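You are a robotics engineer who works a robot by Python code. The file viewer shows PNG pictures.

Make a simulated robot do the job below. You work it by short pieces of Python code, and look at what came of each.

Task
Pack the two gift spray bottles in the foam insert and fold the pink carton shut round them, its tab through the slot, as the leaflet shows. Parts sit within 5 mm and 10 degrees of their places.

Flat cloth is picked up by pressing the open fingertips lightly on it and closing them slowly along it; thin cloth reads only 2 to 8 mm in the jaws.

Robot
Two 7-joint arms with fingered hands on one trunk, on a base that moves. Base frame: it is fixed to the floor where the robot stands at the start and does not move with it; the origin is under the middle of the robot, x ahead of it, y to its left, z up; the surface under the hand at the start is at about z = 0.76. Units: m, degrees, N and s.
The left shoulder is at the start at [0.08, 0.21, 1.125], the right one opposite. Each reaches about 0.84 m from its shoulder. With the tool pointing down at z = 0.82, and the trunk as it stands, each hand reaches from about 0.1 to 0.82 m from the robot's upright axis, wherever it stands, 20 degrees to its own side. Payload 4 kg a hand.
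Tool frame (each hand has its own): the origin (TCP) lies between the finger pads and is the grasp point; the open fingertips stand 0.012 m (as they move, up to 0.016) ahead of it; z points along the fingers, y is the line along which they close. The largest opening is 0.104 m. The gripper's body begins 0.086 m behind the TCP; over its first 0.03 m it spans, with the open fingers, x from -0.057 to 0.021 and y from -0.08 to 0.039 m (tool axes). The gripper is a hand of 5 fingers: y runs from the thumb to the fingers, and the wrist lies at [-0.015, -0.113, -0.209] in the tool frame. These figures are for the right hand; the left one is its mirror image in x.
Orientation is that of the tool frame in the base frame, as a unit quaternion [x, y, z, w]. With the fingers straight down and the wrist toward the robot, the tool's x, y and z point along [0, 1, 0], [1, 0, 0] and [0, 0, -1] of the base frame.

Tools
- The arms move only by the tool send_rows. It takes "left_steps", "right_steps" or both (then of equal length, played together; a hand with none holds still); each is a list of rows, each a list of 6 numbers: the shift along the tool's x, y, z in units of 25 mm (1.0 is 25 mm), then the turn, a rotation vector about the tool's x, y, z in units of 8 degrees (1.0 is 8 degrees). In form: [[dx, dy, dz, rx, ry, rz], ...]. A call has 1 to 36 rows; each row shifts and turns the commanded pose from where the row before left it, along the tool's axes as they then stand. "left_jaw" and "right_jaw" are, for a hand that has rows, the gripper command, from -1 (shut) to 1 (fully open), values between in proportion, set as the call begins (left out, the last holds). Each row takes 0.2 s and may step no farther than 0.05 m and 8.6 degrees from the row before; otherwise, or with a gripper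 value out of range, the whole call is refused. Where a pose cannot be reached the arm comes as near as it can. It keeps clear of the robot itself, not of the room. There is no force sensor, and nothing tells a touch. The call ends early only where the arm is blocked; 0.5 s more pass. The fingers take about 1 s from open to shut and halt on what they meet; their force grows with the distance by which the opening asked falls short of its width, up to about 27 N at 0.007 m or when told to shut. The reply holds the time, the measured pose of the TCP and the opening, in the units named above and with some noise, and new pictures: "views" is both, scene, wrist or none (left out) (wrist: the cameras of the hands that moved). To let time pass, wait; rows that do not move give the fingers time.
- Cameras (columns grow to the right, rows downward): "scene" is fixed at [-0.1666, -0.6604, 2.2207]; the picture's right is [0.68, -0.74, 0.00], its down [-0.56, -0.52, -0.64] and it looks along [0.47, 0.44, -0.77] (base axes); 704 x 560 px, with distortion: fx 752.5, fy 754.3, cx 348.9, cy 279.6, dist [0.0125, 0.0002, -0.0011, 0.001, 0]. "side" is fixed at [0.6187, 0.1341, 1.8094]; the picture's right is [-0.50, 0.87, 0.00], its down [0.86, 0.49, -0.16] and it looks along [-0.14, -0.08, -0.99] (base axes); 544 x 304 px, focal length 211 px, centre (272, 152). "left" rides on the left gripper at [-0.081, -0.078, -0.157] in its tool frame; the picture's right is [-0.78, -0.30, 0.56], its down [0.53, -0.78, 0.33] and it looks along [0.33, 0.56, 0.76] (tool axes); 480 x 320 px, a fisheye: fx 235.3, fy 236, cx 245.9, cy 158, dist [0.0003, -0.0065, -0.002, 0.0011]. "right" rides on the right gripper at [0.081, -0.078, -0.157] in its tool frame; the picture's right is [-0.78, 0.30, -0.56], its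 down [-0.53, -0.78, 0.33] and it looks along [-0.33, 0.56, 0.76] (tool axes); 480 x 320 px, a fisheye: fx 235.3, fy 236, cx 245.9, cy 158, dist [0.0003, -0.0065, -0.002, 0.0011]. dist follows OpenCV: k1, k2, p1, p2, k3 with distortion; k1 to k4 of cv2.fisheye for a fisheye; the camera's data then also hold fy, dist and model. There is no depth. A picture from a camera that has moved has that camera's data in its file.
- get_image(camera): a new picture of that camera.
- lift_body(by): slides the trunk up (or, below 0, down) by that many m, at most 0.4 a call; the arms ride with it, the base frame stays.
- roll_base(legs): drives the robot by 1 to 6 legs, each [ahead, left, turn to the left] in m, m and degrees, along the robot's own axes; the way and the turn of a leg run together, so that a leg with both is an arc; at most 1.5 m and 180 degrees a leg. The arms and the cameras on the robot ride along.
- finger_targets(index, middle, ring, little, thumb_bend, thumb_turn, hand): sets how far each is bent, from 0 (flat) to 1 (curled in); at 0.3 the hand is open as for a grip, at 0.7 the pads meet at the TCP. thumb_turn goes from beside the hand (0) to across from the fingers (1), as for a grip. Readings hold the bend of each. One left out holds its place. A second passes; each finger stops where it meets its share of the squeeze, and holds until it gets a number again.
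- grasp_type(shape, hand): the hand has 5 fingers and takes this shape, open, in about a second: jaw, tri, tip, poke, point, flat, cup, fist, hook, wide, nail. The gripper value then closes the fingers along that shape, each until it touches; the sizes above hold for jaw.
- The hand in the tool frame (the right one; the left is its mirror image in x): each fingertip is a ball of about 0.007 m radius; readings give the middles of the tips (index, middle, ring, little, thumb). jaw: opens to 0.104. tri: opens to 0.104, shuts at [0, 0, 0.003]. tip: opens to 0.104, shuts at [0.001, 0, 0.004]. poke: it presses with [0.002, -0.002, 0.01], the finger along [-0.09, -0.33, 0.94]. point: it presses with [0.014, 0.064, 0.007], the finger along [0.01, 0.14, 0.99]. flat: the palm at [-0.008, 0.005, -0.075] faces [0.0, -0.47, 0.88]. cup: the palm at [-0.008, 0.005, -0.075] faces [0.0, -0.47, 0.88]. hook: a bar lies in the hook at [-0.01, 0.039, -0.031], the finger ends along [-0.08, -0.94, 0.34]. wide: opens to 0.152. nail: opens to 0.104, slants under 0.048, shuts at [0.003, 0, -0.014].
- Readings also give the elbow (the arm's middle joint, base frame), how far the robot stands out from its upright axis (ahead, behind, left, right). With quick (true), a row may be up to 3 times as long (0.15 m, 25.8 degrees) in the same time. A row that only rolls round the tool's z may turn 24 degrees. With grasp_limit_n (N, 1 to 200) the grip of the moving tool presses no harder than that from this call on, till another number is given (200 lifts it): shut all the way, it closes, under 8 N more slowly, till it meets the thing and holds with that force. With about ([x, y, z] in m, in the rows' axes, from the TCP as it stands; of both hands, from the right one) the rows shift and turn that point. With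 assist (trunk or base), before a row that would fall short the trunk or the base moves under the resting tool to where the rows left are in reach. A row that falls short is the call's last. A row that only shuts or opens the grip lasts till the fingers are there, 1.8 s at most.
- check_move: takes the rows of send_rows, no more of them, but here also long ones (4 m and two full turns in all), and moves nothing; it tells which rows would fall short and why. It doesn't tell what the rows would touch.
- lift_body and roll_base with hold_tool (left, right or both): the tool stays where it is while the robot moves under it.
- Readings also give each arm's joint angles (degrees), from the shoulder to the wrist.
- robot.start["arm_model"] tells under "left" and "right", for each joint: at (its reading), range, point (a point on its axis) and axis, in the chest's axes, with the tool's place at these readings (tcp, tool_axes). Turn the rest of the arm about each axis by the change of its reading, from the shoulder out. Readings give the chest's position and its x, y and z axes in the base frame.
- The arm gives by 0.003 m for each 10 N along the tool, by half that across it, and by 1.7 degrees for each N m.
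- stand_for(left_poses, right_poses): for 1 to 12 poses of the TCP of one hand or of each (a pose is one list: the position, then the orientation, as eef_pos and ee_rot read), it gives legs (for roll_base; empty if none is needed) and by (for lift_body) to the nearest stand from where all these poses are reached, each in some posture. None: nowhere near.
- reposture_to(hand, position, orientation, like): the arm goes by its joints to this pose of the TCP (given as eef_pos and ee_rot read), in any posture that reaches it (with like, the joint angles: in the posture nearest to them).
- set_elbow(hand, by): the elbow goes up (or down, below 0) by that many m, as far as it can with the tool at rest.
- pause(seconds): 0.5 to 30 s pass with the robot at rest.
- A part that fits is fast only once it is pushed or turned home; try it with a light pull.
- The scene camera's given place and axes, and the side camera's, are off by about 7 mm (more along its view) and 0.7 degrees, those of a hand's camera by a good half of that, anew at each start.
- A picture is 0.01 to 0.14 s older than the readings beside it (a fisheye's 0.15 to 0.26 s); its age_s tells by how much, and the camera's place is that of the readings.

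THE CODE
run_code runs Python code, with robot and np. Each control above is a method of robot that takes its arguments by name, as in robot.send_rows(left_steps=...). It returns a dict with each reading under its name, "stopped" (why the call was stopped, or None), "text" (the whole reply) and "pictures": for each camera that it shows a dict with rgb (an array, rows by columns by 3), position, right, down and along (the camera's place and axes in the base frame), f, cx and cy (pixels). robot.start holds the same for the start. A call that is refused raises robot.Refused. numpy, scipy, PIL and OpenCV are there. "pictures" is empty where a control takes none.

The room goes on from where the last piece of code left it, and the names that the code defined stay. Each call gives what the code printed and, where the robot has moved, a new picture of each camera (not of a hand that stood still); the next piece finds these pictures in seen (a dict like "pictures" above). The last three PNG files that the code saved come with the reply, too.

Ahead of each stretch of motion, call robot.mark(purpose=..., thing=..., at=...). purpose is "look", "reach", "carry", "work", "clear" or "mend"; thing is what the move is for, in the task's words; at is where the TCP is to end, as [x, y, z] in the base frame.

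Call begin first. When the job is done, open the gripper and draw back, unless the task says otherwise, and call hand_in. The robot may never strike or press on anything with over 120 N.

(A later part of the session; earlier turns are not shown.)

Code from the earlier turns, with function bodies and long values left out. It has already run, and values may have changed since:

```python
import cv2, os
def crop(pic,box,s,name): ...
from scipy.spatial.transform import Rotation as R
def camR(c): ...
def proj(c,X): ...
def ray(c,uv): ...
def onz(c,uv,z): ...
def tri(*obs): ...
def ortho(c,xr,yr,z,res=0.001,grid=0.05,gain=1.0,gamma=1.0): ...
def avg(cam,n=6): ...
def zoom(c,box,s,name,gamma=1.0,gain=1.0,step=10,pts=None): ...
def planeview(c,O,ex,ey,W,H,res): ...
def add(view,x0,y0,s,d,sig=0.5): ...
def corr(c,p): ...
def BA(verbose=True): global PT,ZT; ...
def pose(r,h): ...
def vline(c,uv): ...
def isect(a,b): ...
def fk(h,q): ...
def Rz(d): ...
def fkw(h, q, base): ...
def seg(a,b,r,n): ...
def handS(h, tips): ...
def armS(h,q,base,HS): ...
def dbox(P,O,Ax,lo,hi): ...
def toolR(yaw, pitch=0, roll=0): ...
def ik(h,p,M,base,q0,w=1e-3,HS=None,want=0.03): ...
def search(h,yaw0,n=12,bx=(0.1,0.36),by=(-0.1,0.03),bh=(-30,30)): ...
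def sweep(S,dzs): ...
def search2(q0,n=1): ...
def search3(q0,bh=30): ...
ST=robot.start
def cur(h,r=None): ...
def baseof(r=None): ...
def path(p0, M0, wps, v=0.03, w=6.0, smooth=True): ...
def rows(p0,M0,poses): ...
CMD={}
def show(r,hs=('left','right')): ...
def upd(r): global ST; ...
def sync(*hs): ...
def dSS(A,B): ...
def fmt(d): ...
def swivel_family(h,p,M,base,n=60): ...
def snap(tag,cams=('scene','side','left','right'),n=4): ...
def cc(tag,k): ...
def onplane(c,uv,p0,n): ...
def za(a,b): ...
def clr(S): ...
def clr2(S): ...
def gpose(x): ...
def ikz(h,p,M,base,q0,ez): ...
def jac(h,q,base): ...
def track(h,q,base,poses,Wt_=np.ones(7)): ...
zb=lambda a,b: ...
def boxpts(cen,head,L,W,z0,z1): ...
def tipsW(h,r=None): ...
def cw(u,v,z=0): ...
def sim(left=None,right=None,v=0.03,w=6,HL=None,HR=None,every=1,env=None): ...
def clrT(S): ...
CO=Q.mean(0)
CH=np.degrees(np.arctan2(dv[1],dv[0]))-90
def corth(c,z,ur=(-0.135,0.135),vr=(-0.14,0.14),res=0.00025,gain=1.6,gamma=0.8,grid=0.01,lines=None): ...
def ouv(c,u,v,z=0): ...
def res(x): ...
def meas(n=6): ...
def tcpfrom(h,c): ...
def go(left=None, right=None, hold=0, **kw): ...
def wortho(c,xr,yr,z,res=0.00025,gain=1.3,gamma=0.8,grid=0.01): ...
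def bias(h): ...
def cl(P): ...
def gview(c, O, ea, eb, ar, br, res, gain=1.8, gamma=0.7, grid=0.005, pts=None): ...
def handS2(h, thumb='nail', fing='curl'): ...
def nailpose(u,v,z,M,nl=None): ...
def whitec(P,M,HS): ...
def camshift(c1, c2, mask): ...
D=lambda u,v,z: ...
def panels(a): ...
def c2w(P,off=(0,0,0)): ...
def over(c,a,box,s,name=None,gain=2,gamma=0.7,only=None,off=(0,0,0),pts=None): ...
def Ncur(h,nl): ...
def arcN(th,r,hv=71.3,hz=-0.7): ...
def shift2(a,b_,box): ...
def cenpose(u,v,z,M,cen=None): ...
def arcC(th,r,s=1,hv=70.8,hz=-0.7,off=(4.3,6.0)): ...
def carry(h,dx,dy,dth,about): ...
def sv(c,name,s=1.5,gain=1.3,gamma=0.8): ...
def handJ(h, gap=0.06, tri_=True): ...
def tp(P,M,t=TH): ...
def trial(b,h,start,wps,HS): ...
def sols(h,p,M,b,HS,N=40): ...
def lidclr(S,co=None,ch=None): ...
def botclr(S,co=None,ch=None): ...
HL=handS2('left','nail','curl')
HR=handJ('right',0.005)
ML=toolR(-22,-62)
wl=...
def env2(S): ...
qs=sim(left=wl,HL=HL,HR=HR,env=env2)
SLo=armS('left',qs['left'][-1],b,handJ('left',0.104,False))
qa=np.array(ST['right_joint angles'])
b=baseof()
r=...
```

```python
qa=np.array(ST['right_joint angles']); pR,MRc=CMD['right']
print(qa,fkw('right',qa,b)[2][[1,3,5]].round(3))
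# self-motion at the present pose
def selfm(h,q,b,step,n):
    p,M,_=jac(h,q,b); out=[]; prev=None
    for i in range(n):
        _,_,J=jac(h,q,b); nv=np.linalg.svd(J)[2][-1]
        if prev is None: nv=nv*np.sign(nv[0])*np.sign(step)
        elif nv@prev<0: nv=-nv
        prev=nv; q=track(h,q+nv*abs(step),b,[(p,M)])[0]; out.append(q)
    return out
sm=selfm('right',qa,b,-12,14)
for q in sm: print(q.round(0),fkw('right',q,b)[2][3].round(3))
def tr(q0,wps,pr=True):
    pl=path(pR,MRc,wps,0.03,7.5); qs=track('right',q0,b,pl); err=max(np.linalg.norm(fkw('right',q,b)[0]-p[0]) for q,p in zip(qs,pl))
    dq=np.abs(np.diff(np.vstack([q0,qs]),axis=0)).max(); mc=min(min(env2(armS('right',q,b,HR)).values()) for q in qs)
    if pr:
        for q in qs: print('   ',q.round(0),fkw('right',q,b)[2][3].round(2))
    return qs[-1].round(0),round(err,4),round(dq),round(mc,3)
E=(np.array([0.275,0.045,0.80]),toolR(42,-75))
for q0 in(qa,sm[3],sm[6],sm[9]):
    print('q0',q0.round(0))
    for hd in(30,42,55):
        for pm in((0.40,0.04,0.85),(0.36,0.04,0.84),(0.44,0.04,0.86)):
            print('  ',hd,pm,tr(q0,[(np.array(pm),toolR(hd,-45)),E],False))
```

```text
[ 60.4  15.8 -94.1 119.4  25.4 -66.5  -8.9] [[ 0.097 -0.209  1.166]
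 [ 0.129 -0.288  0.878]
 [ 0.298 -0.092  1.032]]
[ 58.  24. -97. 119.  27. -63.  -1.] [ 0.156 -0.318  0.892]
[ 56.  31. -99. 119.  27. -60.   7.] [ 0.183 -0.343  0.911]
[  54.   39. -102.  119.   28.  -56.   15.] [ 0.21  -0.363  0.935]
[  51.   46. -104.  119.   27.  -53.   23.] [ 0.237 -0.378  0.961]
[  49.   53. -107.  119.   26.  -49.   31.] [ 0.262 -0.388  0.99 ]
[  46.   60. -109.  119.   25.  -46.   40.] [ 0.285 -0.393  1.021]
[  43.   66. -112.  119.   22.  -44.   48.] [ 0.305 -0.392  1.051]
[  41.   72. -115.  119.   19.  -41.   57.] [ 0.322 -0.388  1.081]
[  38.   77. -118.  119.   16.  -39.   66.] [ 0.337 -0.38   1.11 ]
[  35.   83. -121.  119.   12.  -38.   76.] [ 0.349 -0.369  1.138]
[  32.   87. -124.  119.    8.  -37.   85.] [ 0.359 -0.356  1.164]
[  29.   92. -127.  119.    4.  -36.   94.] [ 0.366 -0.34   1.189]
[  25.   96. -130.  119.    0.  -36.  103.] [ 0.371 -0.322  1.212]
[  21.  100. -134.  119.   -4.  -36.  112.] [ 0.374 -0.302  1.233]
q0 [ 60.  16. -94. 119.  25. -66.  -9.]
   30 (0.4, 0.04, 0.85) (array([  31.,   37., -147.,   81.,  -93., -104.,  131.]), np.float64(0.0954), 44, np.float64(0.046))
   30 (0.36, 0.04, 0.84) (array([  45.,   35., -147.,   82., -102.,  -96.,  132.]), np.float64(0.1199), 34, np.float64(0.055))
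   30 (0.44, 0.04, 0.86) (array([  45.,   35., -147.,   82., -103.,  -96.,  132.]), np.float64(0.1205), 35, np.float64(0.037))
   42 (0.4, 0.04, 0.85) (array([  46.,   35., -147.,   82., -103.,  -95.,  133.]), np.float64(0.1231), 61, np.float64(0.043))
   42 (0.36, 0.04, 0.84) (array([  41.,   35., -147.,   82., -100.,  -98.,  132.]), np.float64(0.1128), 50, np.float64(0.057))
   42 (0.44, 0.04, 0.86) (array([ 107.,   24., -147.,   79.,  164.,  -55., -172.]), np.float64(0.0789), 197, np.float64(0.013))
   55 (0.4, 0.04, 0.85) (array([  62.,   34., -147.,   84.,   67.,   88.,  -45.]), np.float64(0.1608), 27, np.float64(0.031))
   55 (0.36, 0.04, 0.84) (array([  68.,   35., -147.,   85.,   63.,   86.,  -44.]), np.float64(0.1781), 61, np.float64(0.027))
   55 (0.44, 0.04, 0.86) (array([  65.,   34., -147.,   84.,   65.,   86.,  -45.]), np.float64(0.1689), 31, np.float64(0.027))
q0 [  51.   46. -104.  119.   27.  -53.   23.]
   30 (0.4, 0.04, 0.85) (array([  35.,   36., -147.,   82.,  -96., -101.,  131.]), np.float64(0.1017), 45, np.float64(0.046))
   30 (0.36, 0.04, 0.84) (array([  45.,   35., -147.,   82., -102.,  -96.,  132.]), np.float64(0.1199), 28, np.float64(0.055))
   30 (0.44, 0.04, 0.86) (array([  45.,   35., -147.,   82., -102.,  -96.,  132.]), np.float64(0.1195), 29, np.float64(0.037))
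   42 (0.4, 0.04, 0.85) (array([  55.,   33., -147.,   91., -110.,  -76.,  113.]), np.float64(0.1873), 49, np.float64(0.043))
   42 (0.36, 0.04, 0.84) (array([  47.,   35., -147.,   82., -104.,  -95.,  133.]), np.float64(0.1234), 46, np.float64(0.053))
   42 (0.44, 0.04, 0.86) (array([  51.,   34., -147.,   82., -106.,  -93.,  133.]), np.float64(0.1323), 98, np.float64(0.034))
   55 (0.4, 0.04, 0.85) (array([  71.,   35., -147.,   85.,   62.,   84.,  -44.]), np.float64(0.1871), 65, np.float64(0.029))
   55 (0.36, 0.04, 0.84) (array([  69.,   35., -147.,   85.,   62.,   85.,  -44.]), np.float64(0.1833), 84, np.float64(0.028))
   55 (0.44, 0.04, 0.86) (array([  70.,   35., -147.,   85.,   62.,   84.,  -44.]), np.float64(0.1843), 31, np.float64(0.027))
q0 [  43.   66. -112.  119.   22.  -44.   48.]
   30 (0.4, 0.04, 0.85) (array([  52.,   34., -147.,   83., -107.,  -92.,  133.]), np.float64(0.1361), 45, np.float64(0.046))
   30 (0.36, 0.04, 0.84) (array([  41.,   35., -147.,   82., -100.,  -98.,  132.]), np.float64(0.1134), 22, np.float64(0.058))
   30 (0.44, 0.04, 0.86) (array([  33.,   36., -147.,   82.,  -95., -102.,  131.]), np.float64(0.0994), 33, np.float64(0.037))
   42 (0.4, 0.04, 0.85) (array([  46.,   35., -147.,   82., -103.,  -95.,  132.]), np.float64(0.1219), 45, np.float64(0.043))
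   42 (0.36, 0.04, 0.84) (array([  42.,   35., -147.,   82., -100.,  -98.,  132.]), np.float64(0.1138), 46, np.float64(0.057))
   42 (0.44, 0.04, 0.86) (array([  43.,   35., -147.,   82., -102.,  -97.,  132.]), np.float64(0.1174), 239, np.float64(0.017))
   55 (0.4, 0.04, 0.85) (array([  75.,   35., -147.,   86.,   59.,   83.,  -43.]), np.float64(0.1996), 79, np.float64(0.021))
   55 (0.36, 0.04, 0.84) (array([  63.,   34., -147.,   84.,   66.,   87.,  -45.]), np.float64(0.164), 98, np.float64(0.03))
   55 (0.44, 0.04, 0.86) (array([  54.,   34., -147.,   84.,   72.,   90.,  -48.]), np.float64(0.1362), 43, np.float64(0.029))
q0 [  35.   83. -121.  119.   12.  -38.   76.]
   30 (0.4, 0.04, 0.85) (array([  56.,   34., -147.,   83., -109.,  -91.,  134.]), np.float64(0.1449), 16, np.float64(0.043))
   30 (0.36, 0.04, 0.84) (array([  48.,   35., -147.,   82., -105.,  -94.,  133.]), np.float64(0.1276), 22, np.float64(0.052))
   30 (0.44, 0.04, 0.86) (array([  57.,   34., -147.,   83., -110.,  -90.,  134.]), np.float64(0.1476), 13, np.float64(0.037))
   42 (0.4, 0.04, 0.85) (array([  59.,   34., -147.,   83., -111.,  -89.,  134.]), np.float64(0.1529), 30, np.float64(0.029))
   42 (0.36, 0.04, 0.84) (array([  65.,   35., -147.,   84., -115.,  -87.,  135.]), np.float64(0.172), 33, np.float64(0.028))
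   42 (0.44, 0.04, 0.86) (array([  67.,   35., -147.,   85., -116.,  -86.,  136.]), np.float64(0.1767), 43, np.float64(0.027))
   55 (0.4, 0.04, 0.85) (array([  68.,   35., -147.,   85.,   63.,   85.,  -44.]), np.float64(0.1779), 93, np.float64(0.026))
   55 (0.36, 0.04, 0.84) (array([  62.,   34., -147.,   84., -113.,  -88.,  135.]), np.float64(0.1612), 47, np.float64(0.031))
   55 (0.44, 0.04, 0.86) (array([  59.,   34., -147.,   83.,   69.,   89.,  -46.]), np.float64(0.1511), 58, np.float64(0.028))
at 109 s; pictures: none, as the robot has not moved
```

```python
sm=selfm('right',qa,b,6,16)
for q in sm: print(q.round(0),fkw('right',q,b)[2][3].round(3))
for q0 in(sm[1],sm[3],sm[5],sm[7]):
    print('q0',q0.round(0))
    for hd in(35,45,55):
        for pm in((0.40,0.04,0.85),(0.36,0.04,0.84)):
            print('  ',hd,pm,tr(q0,[(np.array(pm),toolR(hd,-45)),E],False))
```

```text
[ 61.  12. -93. 119.  25. -68. -13.] [ 0.116 -0.272  0.873]
[ 62.   8. -91. 119.  24. -70. -17.] [ 0.104 -0.255  0.869]
[ 62.   4. -89. 119.  23. -71. -20.] [ 0.093 -0.238  0.867]
[ 61.   2. -86. 119.  22. -72. -22.] [ 0.087 -0.228  0.866]
[ 57.   1. -82. 119.  22. -72. -23.] [ 0.084 -0.223  0.866]
[ 53.   1. -78. 119.  22. -73. -24.] [ 0.083 -0.222  0.866]
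[ 49.   1. -74. 119.  22. -73. -24.] [ 0.082 -0.221  0.866]
[ 45.   0. -69. 119.  22. -73. -24.] [ 0.082 -0.22   0.866]
[ 41.   0. -65. 119.  22. -73. -24.] [ 0.082 -0.22   0.866]
[ 36.   0. -61. 119.  22. -73. -24.] [ 0.082 -0.219  0.866]
[ 32.   0. -57. 119.  22. -73. -24.] [ 0.081 -0.219  0.866]
[ 28.   0. -52. 119.  22. -73. -24.] [ 0.081 -0.219  0.866]
[ 24.   0. -48. 119.  22. -73. -24.] [ 0.081 -0.219  0.866]
[ 19.   0. -44. 119.  22. -73. -24.] [ 0.081 -0.219  0.866]
[ 15.   0. -40. 119.  22. -73. -24.] [ 0.081 -0.219  0.866]
[ 11.   0. -35. 119.  22. -73. -24.] [ 0.081 -0.219  0.866]
q0 [ 62.   8. -91. 119.  24. -70. -17.]
   35 (0.4, 0.04, 0.85) (array([  65.,   35., -147.,   84., -115.,  -87.,  135.]), np.float64(0.1703), 35, np.float64(0.028))
   35 (0.36, 0.04, 0.84) (array([  31.,   36., -147.,   81.,  -93., -103.,  131.]), np.float64(0.125), 64, np.float64(0.06))
   45 (0.4, 0.04, 0.85) (array([  68.,   35., -147.,   85., -117.,  -85.,  136.]), np.float64(0.1791), 82, np.float64(0.027))
   45 (0.36, 0.04, 0.84) (array([  68.,   35., -147.,   85., -117.,  -86.,  136.]), np.float64(0.1816), 58, np.float64(0.029))
   55 (0.4, 0.04, 0.85) (array([  46.,   34., -147.,   82.,   77.,   95.,  -48.]), np.float64(0.1205), 71, np.float64(0.037))
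   55 (0.36, 0.04, 0.84) (array([  59.,   34., -147.,   83.,   69.,   89.,  -46.]), np.float64(0.1517), 44, np.float64(0.037))
q0 [ 61.   2. -86. 119.  22. -72. -22.]
   35 (0.4, 0.04, 0.85) (array([  31.,  -42.,  -18.,   81.,  124.,  -79., -154.]), np.float64(0.0005), 25, np.float64(0.038))
   35 (0.36, 0.04, 0.84) (array([  31.,  -42.,  -18.,   81.,  124.,  -79., -154.]), np.float64(0.0012), 34, np.float64(0.042))
   45 (0.4, 0.04, 0.85) (array([  45.,  -45.,  -16.,   81.,  112.,  -88., -149.]), np.float64(0.0006), 29, np.float64(0.038))
   45 (0.36, 0.04, 0.84) (array([  46.,  -45.,  -16.,   81.,  111.,  -89., -149.]), np.float64(0.0016), 40, np.float64(0.041))
   55 (0.4, 0.04, 0.85) (array([  53.,  -47.,  -15.,   81.,  105.,  -93., -148.]), np.float64(0.0005), 27, np.float64(0.037))
   55 (0.36, 0.04, 0.84) (array([  54.,  -47.,  -14.,   81.,  104.,  -94., -147.]), np.float64(0.0013), 38, np.float64(0.041))
q0 [ 53.   1. -78. 119.  22. -73. -24.]
   35 (0.4, 0.04, 0.85) (array([  27.,  -41.,  -18.,   81.,  128.,  -77., -156.]), np.float64(0.0002), 29, np.float64(0.038))
   35 (0.36, 0.04, 0.84) (array([  24.,  -41.,  -18.,   81.,  131.,  -75., -157.]), np.float64(0.0001), 28, np.float64(0.042))
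   45 (0.4, 0.04, 0.85) (array([  41.,  -44.,  -17.,   81.,  115.,  -85., -150.]), np.float64(0.0002), 19, np.float64(0.038))
   45 (0.36, 0.04, 0.84) (array([  39.,  -44.,  -17.,   81.,  117.,  -84., -151.]), np.float64(0.0001), 25, np.float64(0.041))
   55 (0.4, 0.04, 0.85) (array([  50.,  -46.,  -15.,   81.,  108.,  -91., -148.]), np.float64(0.0002), 18, np.float64(0.037))
   55 (0.36, 0.04, 0.84) (array([  48.,  -46.,  -16.,   81.,  109.,  -90., -149.]), np.float64(0.0001), 24, np.float64(0.041))
q0 [ 45.   0. -69. 119.  22. -73. -24.]
   35 (0.4, 0.04, 0.85) (array([  24.,  -41.,  -18.,   81.,  131.,  -75., -157.]), np.float64(0.0002), 34, np.float64(0.038))
   35 (0.36, 0.04, 0.84) (array([  19.,  -40.,  -18.,   81.,  135.,  -73., -159.]), np.float64(0.0002), 36, np.float64(0.042))
   45 (0.4, 0.04, 0.85) (array([  38.,  -44.,  -17.,   81.,  118.,  -84., -151.]), np.float64(0.0002), 16, np.float64(0.038))
   45 (0.36, 0.04, 0.84) (array([  35.,  -43.,  -17.,   81.,  120.,  -82., -152.]), np.float64(0.0001), 18, np.float64(0.041))
   55 (0.4, 0.04, 0.85) (array([  47.,  -46.,  -16.,   81.,  110.,  -89., -149.]), np.float64(0.0002), 14, np.float64(0.037))
   55 (0.36, 0.04, 0.84) (array([  45.,  -45.,  -16.,   81.,  112.,  -88., -149.]), np.float64(0.0001), 19, np.float64(0.041))
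at 109 s; pictures: none, as the robot has not moved
```

```python
def jway(h,tgt,M,like,HS,HO):
    o='left' if h=='right' else 'right'; qa=np.array(ST[h+'_joint angles']); b=baseof()
    qt,e,ea=ik(h,np.array(tgt),M,b,np.array(like,float)); P=[];mc=9;dm=9; SO=armS(o,ST[o+'_joint angles'],b,HO)
    for s in np.linspace(0,1,21):
        q=qa*(1-s)+qt*s; S_=armS(h,q,b,HS); P.append(fkw(h,q,b)[0]); mc=min(mc,min(env2(S_).values())); dm=min(dm,dSS(S_,SO))
    P=np.array(P); print(tgt,qt.round(0),fkw(h,qt,b)[2][3].round(2),'clr',round(mc,3),'arms',round(dm,3),'max',P.max(0).round(3),'min',P.min(0).round(3))
    return qt,mc,dm
HLo=handJ('left',0.104)
for tgt,Mt,like in(((0.29,0.04,0.84),toolR(42,-70),[-25,-35,-12,90,-3,50,-5]),((0.30,0.02,0.88),toolR(42,-65),[-25,-35,-12,100,-3,35,-5]),((0.33,0.0,0.92),toolR(40,-62),[-30,-30,-12,100,-3,25,-5])):
    qt,mc,dm=jway('right',tgt,Mt,like,HR,HLo)
    if mc<0.03 or dm<0.05: continue
    try:
        r=upd(robot.reposture_to(hand='right',position=list(tgt),orientation=list(map(float,R.from_matrix(Mt).as_quat())),like=list(map(float,qt)))); show(r); sync('right'); break
    except robot.Refused as e: print('refused',e)
```

```text
(0.29, 0.04, 0.84) [-27. -37. -11.  96.  -4.  47.  -4.] [-0.07 -0.32  0.94] clr 0.066 arms 0.096 max [0.421 0.148 0.936] min [0.29 0.04 0.84]
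refused it found no way there; nothing moved
(0.3, 0.02, 0.88) [-31. -43.  -6. 111.  -4.  34.  -0.] [-0.08 -0.34  0.96] clr 0.066 arms 0.117 max [0.405 0.14  0.958] min [0.3   0.02  0.857]
t 112.9 stopped None base [-1.000e-03 -9.000e-03  5.641e+00  1.167e+00]
left [0.3305, 0.2428, 0.7895] [0.71, 0.48, 0.288, 0.427] gap 0.1034 q [23.6, -24.9, 18.8, 87.1, 115.0, -78.4, -119.5] elbow [-0.0646, 0.1337, 0.9016]
right [0.3006, 0.0207, 0.8813] [0.343, 0.772, 0.49, 0.216] gap 0.0035 q [-29.5, -43.5, -6.4, 110.9, -5.4, 34.2, 0.7] elbow [-0.0793, -0.3399, 0.9646]
at 113 s; pictures: scene, right, left, side
```

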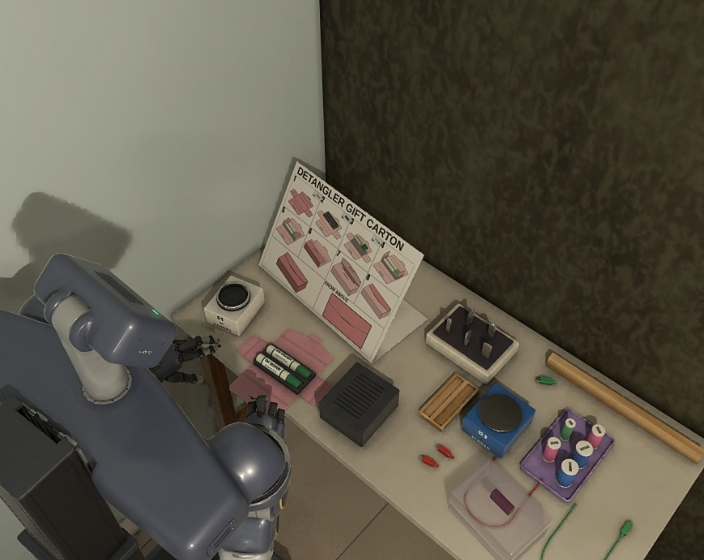

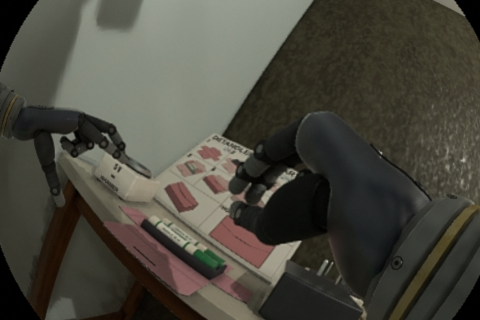

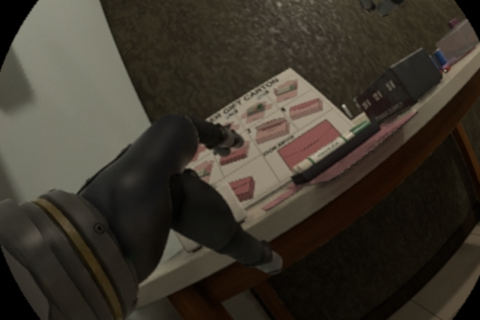

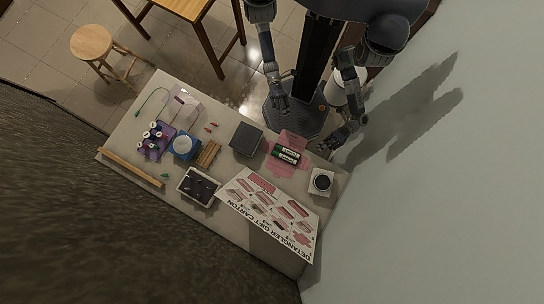

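```python
S=snap('c2b')
over(S['right'],{},(80,185,280,320),5,'a.png',gain=1.8)
over(S['left'],{},(230,90,440,230),5,'b.png',gain=1.8)
over(S['scene'],{},(215,310,355,430),7,'c.png',gain=1.3)
```

```text
at 113 s; pictures: a.png, b.png, c.png
```

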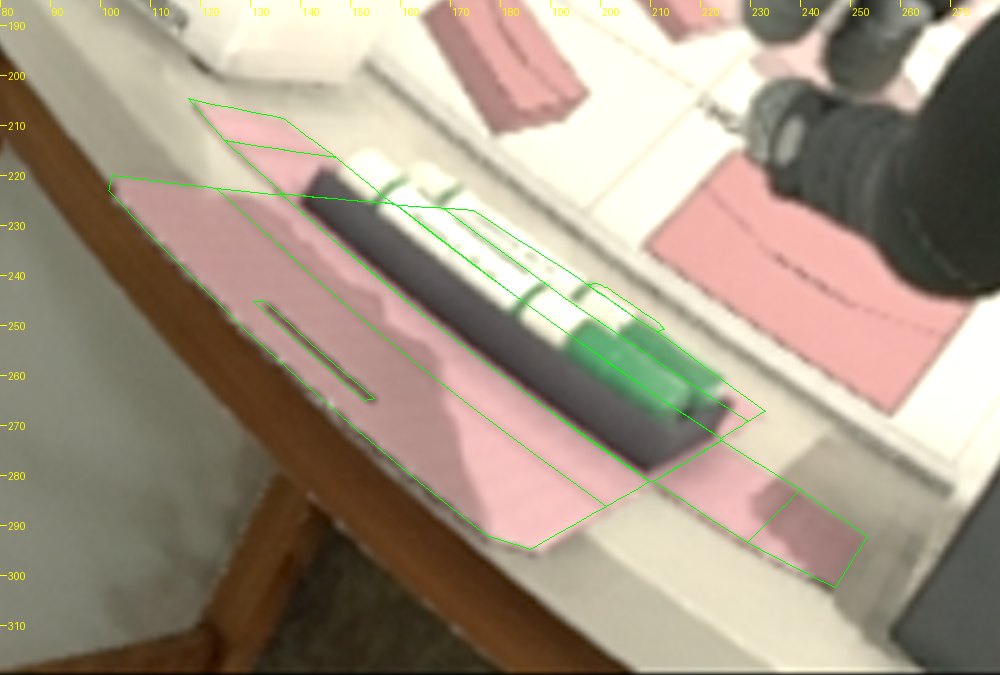

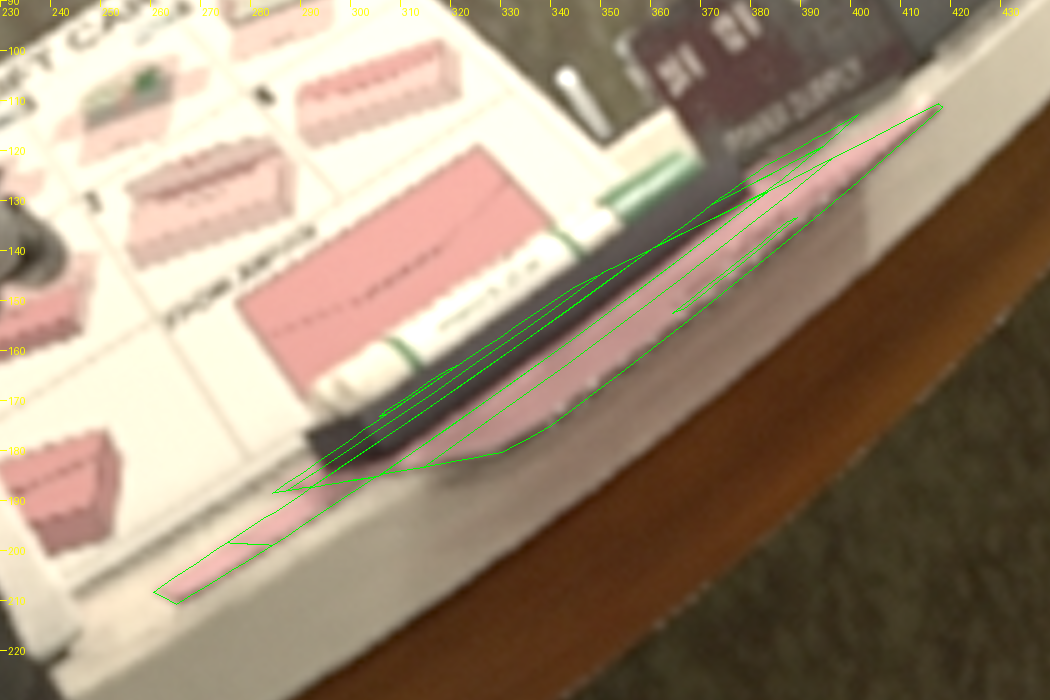

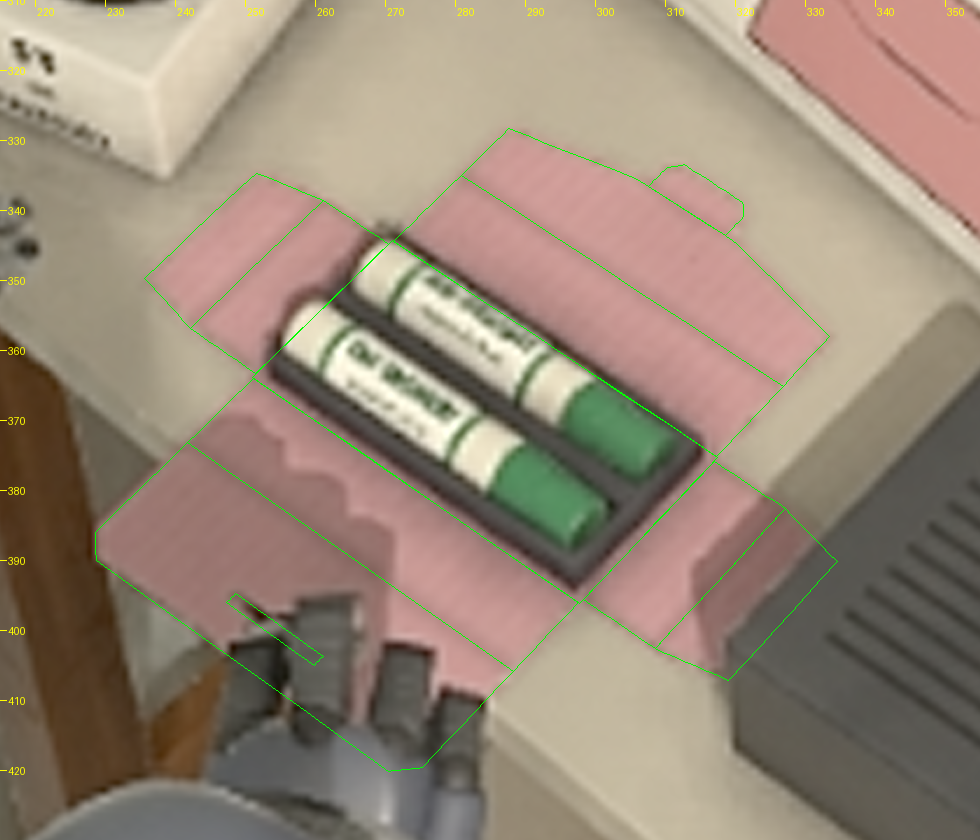

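```python
def edgeprof(c,ys,z=0.7605,xr=(0.355,0.39)):
    xs=np.arange(xr[0],xr[1],0.0005); out=[]
    for y in ys:
        pr=[]
        for dy in np.linspace(-0.006,0.006,7):
            uv=proj(c,np.c_[xs,np.full_like(xs,y+dy),np.full_like(xs,z)]).astype(np.float32)
            pr.append(cv2.remap(c['rgbf'],uv[None,:,0],uv[None,:,1],cv2.INTER_LINEAR)[0].mean(1))
        g=np.gradient(np.mean(pr,0)); g=np.convolve(g,np.ones(3)/3,'same'); i=np.argmax(g[2:-2])+2; out.append((y,round(xs[i],4),round(float(g[i]),1)))
    return out
print('right',edgeprof(S['right'],[-0.02,0.0,0.02,0.2,0.22,0.25,0.28]))
print('scene',edgeprof(S['scene'],[-0.3,-0.2,-0.1,-0.05,0.0,0.02,0.2,0.22]))
wortho(S['right'],(0.30,0.47),(-0.05,0.30),0.7605,res=0.0003,gain=1.6).save('a.png')
```

```text
right [(-0.02, np.float64(0.3665), 4.1), (0.0, np.float64(0.366), 2.8), (0.02, np.float64(0.366), 2.8), (0.2, np.float64(0.3685), 1.4), (0.22, np.float64(0.368), 1.4), (0.25, np.float64(0.37), 1.3), (0.28, np.float64(0.37), 1.2)]
scene [(-0.3, np.float64(0.3625), 5.9), (-0.2, np.float64(0.3625), 5.0), (-0.1, np.float64(0.37), 4.8), (-0.05, np.float64(0.3625), 4.2), (0.0, np.float64(0.3705), 4.4), (0.02, np.float64(0.3705), 4.4), (0.2, np.float64(0.3625), 5.2), (0.22, np.float64(0.3625), 5.5)]
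at 113 s; pictures: a.png
```

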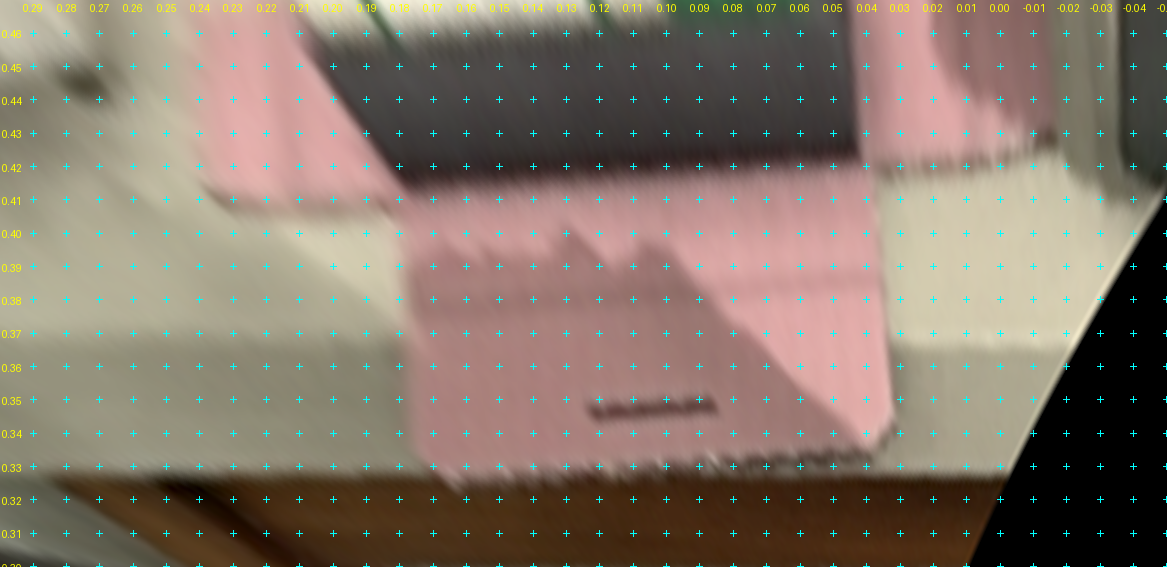

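```python
def zprof(c,x,ys,zr=(0.715,0.775)):
    zs=np.arange(zr[0],zr[1],0.0005); out=[]
    for y in ys:
        pr=[]
        for dy in np.linspace(-0.008,0.008,9):
            uv=proj(c,np.c_[np.full_like(zs,x),np.full_like(zs,y+dy),zs]).astype(np.float32)
            pr.append(cv2.remap(c['rgbf'],uv[None,:,0],uv[None,:,1],cv2.INTER_LINEAR)[0].mean(1))
        g=np.gradient(np.mean(pr,0)); g=np.convolve(g,np.ones(3)/3,'same'); lo=zs<0.745; i=np.argmax(np.where(lo,g,-9)); j=np.argmax(np.where((zs>0.752)&(zs<0.768),g,-9)); out.append((y,round(float(zs[i]),4),round(float(zs[j]),4)))
    return out
for k in('right','left','scene'): print(k,S[k]['position'].round(3))
for x in(0.365,0.370,0.375):
    print(x)
    print('  right',zprof(S['right'],x,[0.01,0.2,0.25]))
    print('  left',zprof(S['left'],x,[-0.05,0.0,0.2,0.22]))
    print('  scene',zprof(S['scene'],x,[-0.2,-0.05,0.22]))
```

```text
right [ 0.119 -0.039  0.877]
left [0.13  0.234 0.794]
scene [-0.168 -0.659  2.226]
0.365
  right [(0.01, 0.7395, 0.761), (0.2, 0.7385, 0.762), (0.25, 0.74, 0.7625)]
  left [(-0.05, 0.739, 0.76), (0.0, 0.7385, 0.76), (0.2, 0.738, 0.761), (0.22, 0.738, 0.7675)]
  scene [(-0.2, 0.732, 0.7535), (-0.05, 0.732, 0.7535), (0.22, 0.7245, 0.753)]
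0.37
  right [(0.01, 0.737, 0.7585), (0.2, 0.7355, 0.7595), (0.25, 0.737, 0.7605)]
  left [(-0.05, 0.7375, 0.759), (0.0, 0.7375, 0.759), (0.2, 0.737, 0.7605), (0.22, 0.737, 0.767)]
  scene [(-0.2, 0.7405, 0.7605), (-0.05, 0.7405, 0.7615), (0.22, 0.7395, 0.7665)]
0.375
  right [(0.01, 0.734, 0.7565), (0.2, 0.733, 0.757), (0.25, 0.734, 0.758)]
  left [(-0.05, 0.7365, 0.758), (0.0, 0.7365, 0.7575), (0.2, 0.736, 0.76), (0.22, 0.736, 0.7665)]
  scene [(-0.2, 0.7265, 0.7525), (-0.05, 0.7265, 0.7525), (0.22, 0.7275, 0.7525)]
at 113 s; pictures: none, as the robot has not moved
```

```python
XE=0.369
MP=toolR(42,-84)
PP=cw(-0.100,0.0,0.0007); print(PP)
wr=[(np.array([0.298,0.052,0.805]),toolR(42,-78)),(np.array([0.308,0.072,0.765]),MP),(PP,MP,0.018)]
HRj=handJ('right',0.05,False)
qs=sim(right=wr,HL=HLo,HR=HRj,env=env2)
go(right=wr,check=True)
robot.mark(purpose='reach',thing='slot lid of the pink carton',at=list(map(float,PP)))
r=upd(robot.grasp_type(shape='jaw',hand='right'))
r=go(right=wr,hold=2,right_jaw=2*0.05/0.104-1,grasp_limit_n=14)
print(tipsW('right').round(4)); print(cl(tipsW('right')).round(1))
```

```text
[0.3464685  0.10466265 0.76297959]
left q [  23.  -24.   19.   86.  115.  -79. -119.] err 0.0 elbow [-0.063  0.135  0.9  ] {'wy': 0.044, 'white': 0.07, 'table': 0.056, 'lid': 0.077, 'bot': 0.078}
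right q [-21.  -5. -26.  49.   8.  77.  -9.] err 0.0001 elbow [ 0.061 -0.238  0.87 ] {'table': 0.017, 'lid': -0.003, 'bot': 0.04}
8 rows; between arms 0.103 at end 0.103
8 rows every row is in reach
right fingertips at the last pose, as now bent (base frame): [[0.344, 0.114, 0.769], [0.356, 0.101, 0.769], [0.322, 0.048, 0.761], [0.324, 0.035, 0.76], [0.348, 0.105, 0.753]]
right 10 rows; err mm [-0.4 -2.  -0.5] deg [ 0.2 -0.1 -0.3]
t 116.7 stopped None base [-0.    -0.008  5.641  1.167]
right [0.3461, 0.1027, 0.7625] [0.304, 0.677, 0.612, 0.274] gap 0.0495 q [-20.1, -5.5, -26.7, 49.5, 7.9, 77.6, -9.3] elbow [0.0623, -0.2375, 0.8679]
[[0.3476 0.1119 0.7939]
 [0.3587 0.0996 0.7944]
 [0.3664 0.0849 0.7951]
 [0.3674 0.0651 0.7978]
 [0.3464 0.1035 0.7306]]
[[ -98.3    7.1   31.7]
 [ -88.2   -6.    32.1]
 [ -81.7  -21.3   32.8]
 [ -82.2  -41.1   35.5]
 [-100.2   -1.1  -31.7]]
at 117 s; pictures: scene, right, side
```

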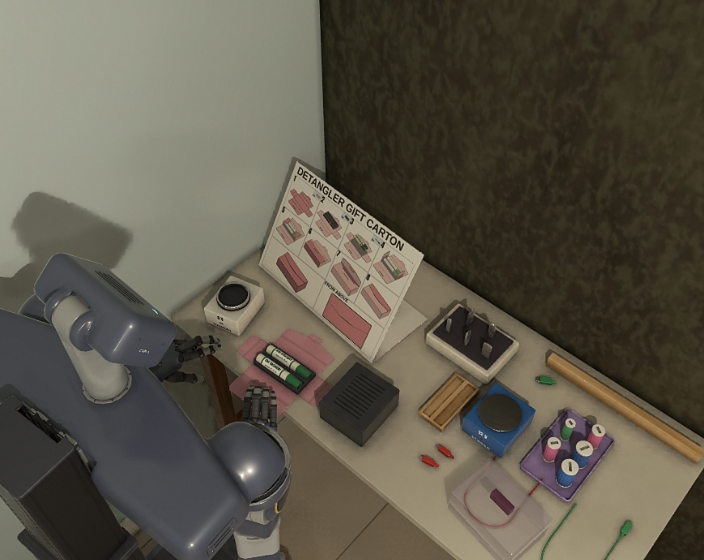

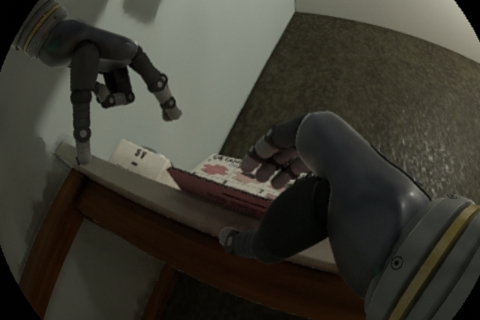

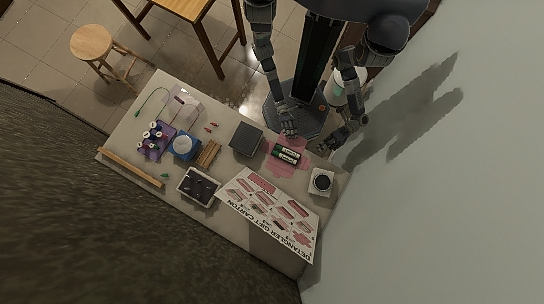

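```python
for q in qs['right']:
    S_=armS('right',q,b,HRj); d=dbox(S_[:,:3],np.array([CO[0],CO[1],ZT]),Rz(CH).T,(-0.119,-0.072,-0.002),(0.035,0.072,0.0))-S_[:,3]; i=d.argmin(); p_,M_,_,_=fkw('right',q,b); print(d[i].round(4),((S_[i,:3]-p_)@M_).round(3),S_[i,3])
S=snap('c2c')
over(S['left'],{},(230,60,470,230),4.5,'b.png',gain=1.8,only=['lN','lN1','fL','fR'])
over(S['scene'],{},(215,310,355,430),7,'c.png',gain=1.3,only=['lN','fL','fR','lF','tab'])
```

```text
0.0645 [ 0.001 -0.033  0.003] 0.0075
0.0438 [ 0.001 -0.033  0.003] 0.0075
0.0304 [ 0.001 -0.033  0.003] 0.0075
0.0271 [ 0.001 -0.033  0.003] 0.0075
0.0261 [-0.026  0.033 -0.   ] 0.008
0.0244 [-0.009  0.033  0.004] 0.008
0.0146 [-0.037 -0.01  -0.074] 0.021
-0.0041 [-0.037 -0.01  -0.074] 0.021
at 117 s; pictures: b.png, c.png
```

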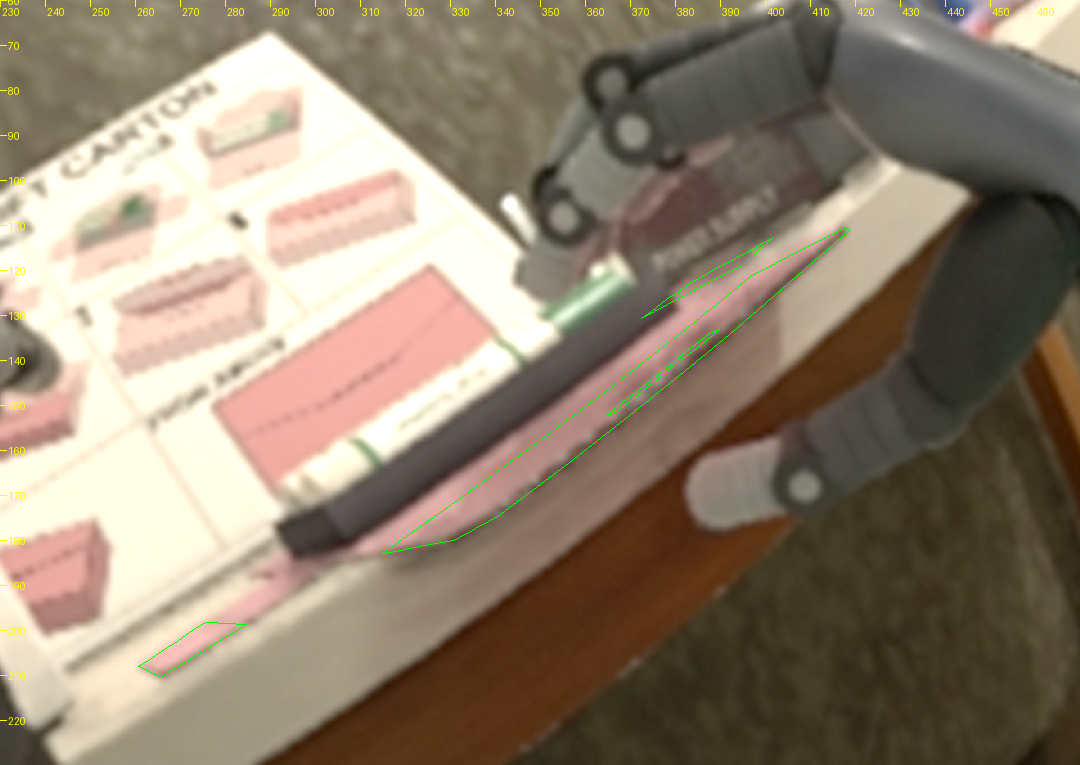

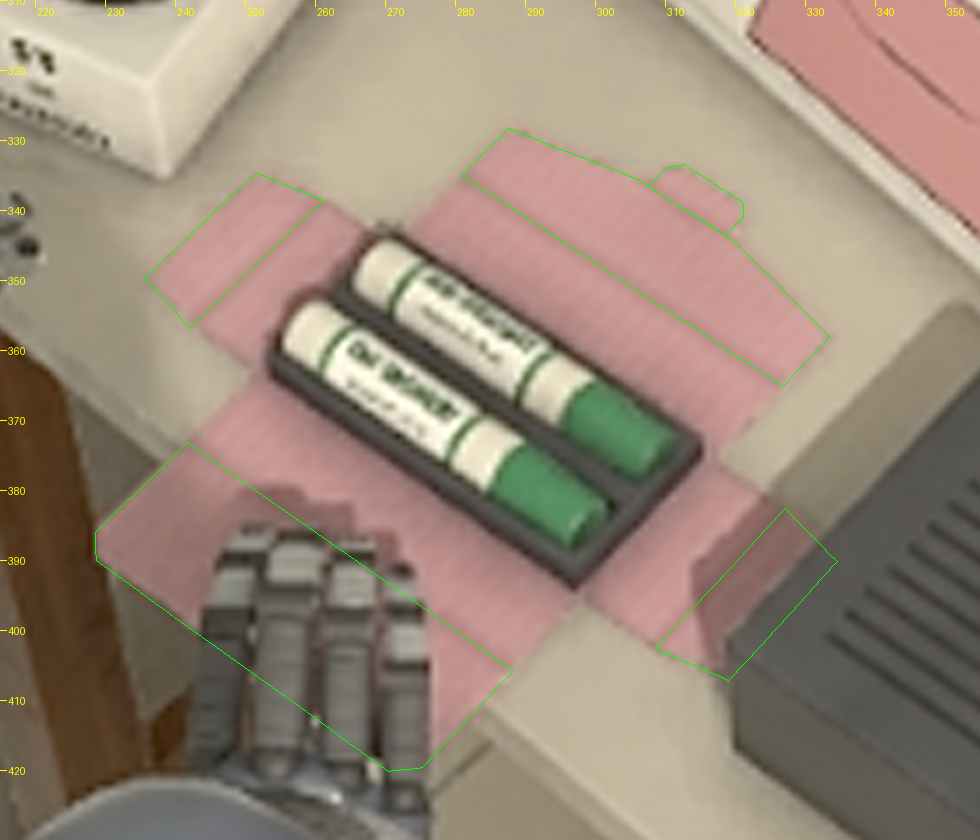

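```python
robot.mark(purpose='carry',thing='pink carton',at=[0.286,0.121,0.763])
r=upd(robot.send_rows(right_steps=[[0]*6],right_jaw=-1)); show(r,('right',)); print(cl(tipsW('right')).round(1))
CO0=np.array(CO,float); CH0=CH; G0=CMD['right']
def dragpose(s,tgt=(0.386,0.121,0.0)):
    dth=(tgt[2]-CH0)*s; d=(np.array(tgt[:2])-CO0)*s; a=np.r_[CO0,0]
    return Rz(dth)@(G0[0]-a)+a+np.r_[d,0],Rz(dth)@G0[1]
r=go(right=[dragpose(0.35)],v=0.007,hold=1)
print(cl(tipsW('right')).round(1))
S=snap('c2d')
CO=tuple(CO0+(np.array([0.386,0.121])-CO0)*0.35); CH=CH0*0.65
over(S['left'],{},(230,60,470,230),4.5,'b.png',gain=1.8,only=['lN','lN1','fL','fR'])
over(S['scene'],{},(205,315,345,435),7,'c.png',gain=1.3,only=['lN','fL','fR','lF','tab','base'])
```

```text
t 118.8 stopped None base [-1.000e-03 -8.000e-03  5.641e+00  1.167e+00]
right [0.3462, 0.1028, 0.7628] [0.304, 0.676, 0.612, 0.275] gap 0.0001 q [-20.1, -5.5, -26.6, 49.5, 7.9, 77.6, -9.4] elbow [0.0623, -0.2375, 0.8679]
[[-1.008e+02  5.500e+00  5.400e+00]
 [-9.100e+01 -8.600e+00  6.500e+00]
 [-8.130e+01 -2.350e+01  5.900e+00]
 [-8.340e+01 -4.290e+01  5.900e+00]
 [-9.910e+01 -1.000e-01 -8.200e+00]]
Traceback (most recent call last):
  File "code94", line 8, in <module>
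    r=go(right=[dragpose(0.35)],v=0.007,hold=1)
                ~~~~~~~~^^^^^^
  File "code94", line 6, in dragpose
    dth=(tgt[2]-CH0)*s; d=(np.array(tgt[:2])-CO0)*s; a=np.r_[CO0,0]
                           ~~~~~~~~~~~~~~~~~^~~~
ValueError: operands could not be broadcast together with shapes (2,) (3,)
at 119 s; pictures: scene, right, side
```

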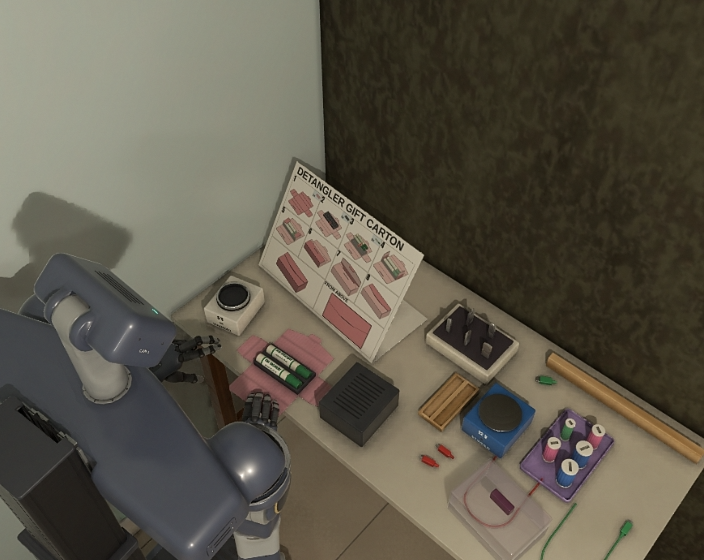

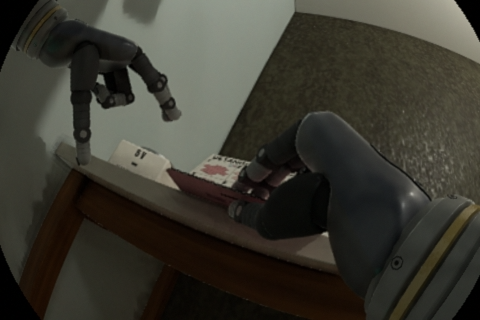

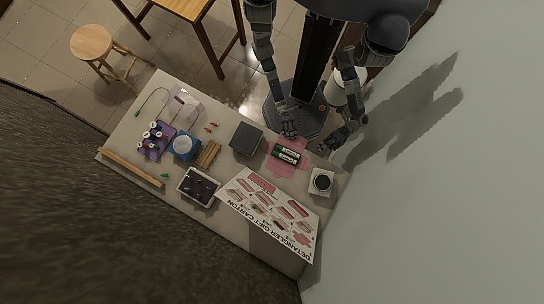

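```python
print(CO); CO0=np.array(CO[:2],float)
def dragpose(s,tgt=(0.386,0.121,0.0),dz=0.0025):
    dth=(tgt[2]-CH0)*s; d=(np.array(tgt[:2])-CO0)*s; a=np.r_[CO0,0]
    return Rz(dth)@(G0[0]-a)+a+np.r_[d,dz],Rz(dth)@G0[1]
r=go(right=[dragpose(0.05),dragpose(0.35)],v=0.007,hold=1)
print(cl(tipsW('right')).round(1))
S=snap('c2d')
CO=np.r_[CO0+(np.array([0.386,0.121])-CO0)*0.35,0]; CH=CH0*0.65
over(S['left'],{},(230,60,470,230),4.5,'b.png',gain=1.8,only=['lN','lN1','fL','fR'])
over(S['scene'],{},(205,315,345,435),7,'c.png',gain=1.3,only=['lN','fL','fR','lF','tab','base'])
```

```text
[0.44616154 0.1124919  0.76222386]
right 5 rows; err mm [-0.3 -0.4  0. ] deg [-0.3 -0.3  0.1]
t 120.0 stopped None base [-1.000e-03 -8.000e-03  5.641e+00  1.167e+00]
right [0.3249, 0.11, 0.7655] [0.309, 0.676, 0.607, 0.283] gap 0.0001 q [-21.1, -7.0, -30.8, 51.1, 12.6, 78.2, -15.1] elbow [0.0572, -0.2411, 0.8697]
[[-121.3   14.4    8.1]
 [-111.6   -0.     7.6]
 [-105.   -15.3    7.7]
 [-105.2  -34.2    7.6]
 [-119.4    8.3   -4.9]]
at 120 s; pictures: scene, right, side, b.png, c.png
```

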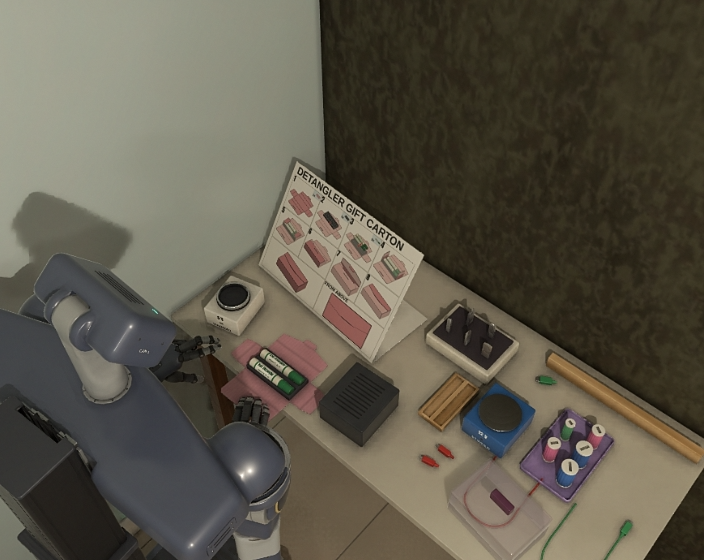

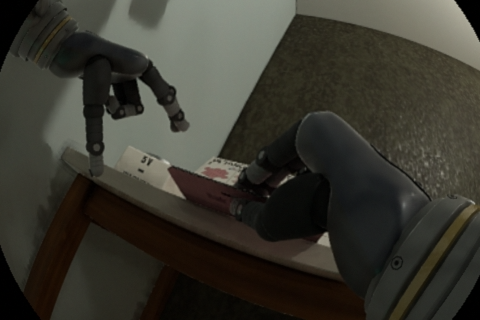

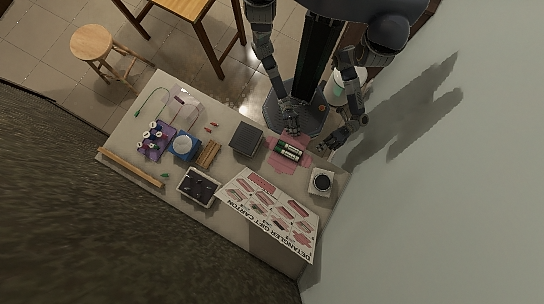

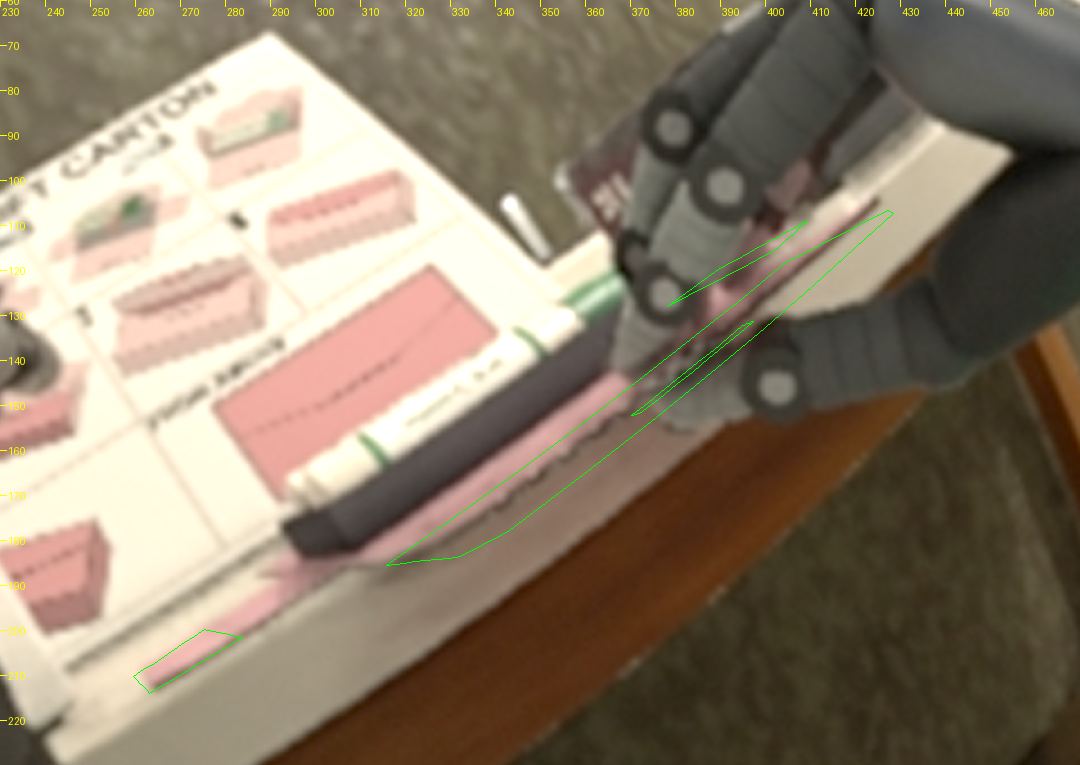

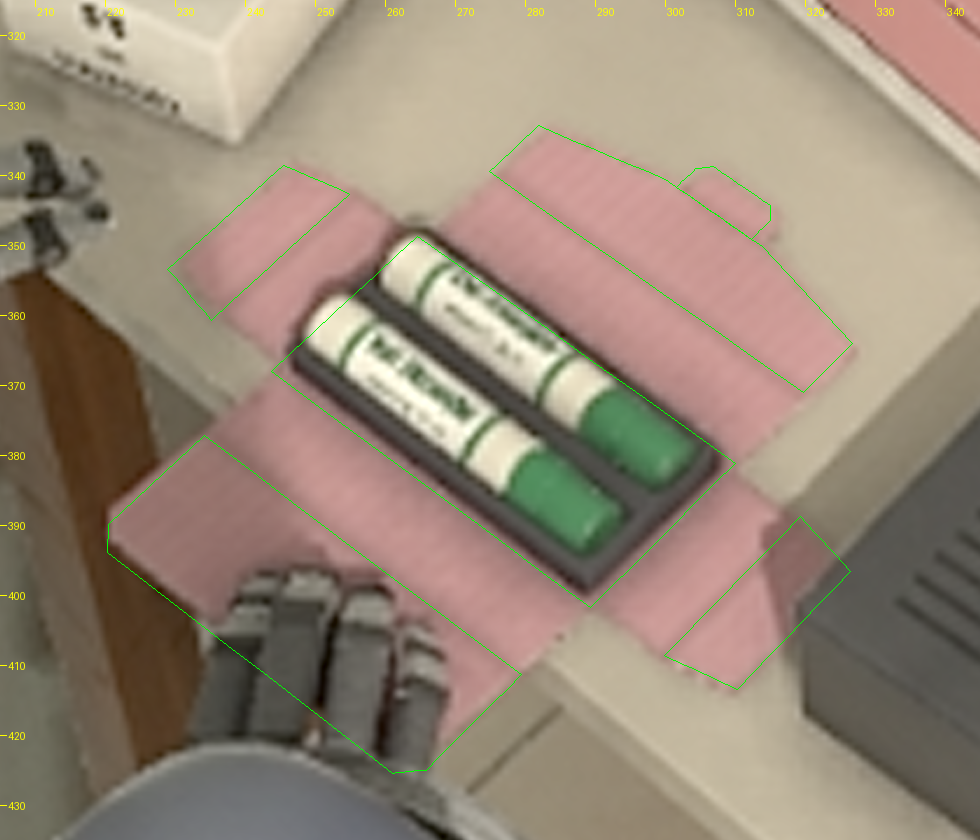

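```python
r=go(right=[dragpose(1.0,tgt=(0.3855,0.121,0.0))],v=0.01,hold=1)
S=snap('c2e')
CO=np.array([0.3855,0.121,0]); CH=0.0
over(S['left'],{},(230,60,470,240),4.5,'b.png',gain=1.8,only=['wL','wR','fL','fR'])
over(S['scene'],{},(195,325,335,445),7,'c.png',gain=1.3,only=['lN','fL','fR','lF','tab','base'])
```

```text
right 6 rows; err mm [ 0.8 -2.3 -1.4] deg [-0.2 -0.5 -0.3]
t 121.5 stopped None base [-1.000e-03 -8.000e-03  5.641e+00  1.167e+00]
right [0.2863, 0.1187, 0.7641] [0.327, 0.665, 0.6, 0.301] gap 0.0001 q [-22.4, -6.7, -43.3, 49.7, 25.5, 83.8, -26.5] elbow [0.0608, -0.2449, 0.8731]
at 121 s; pictures: scene, right, side, b.png, c.png
```

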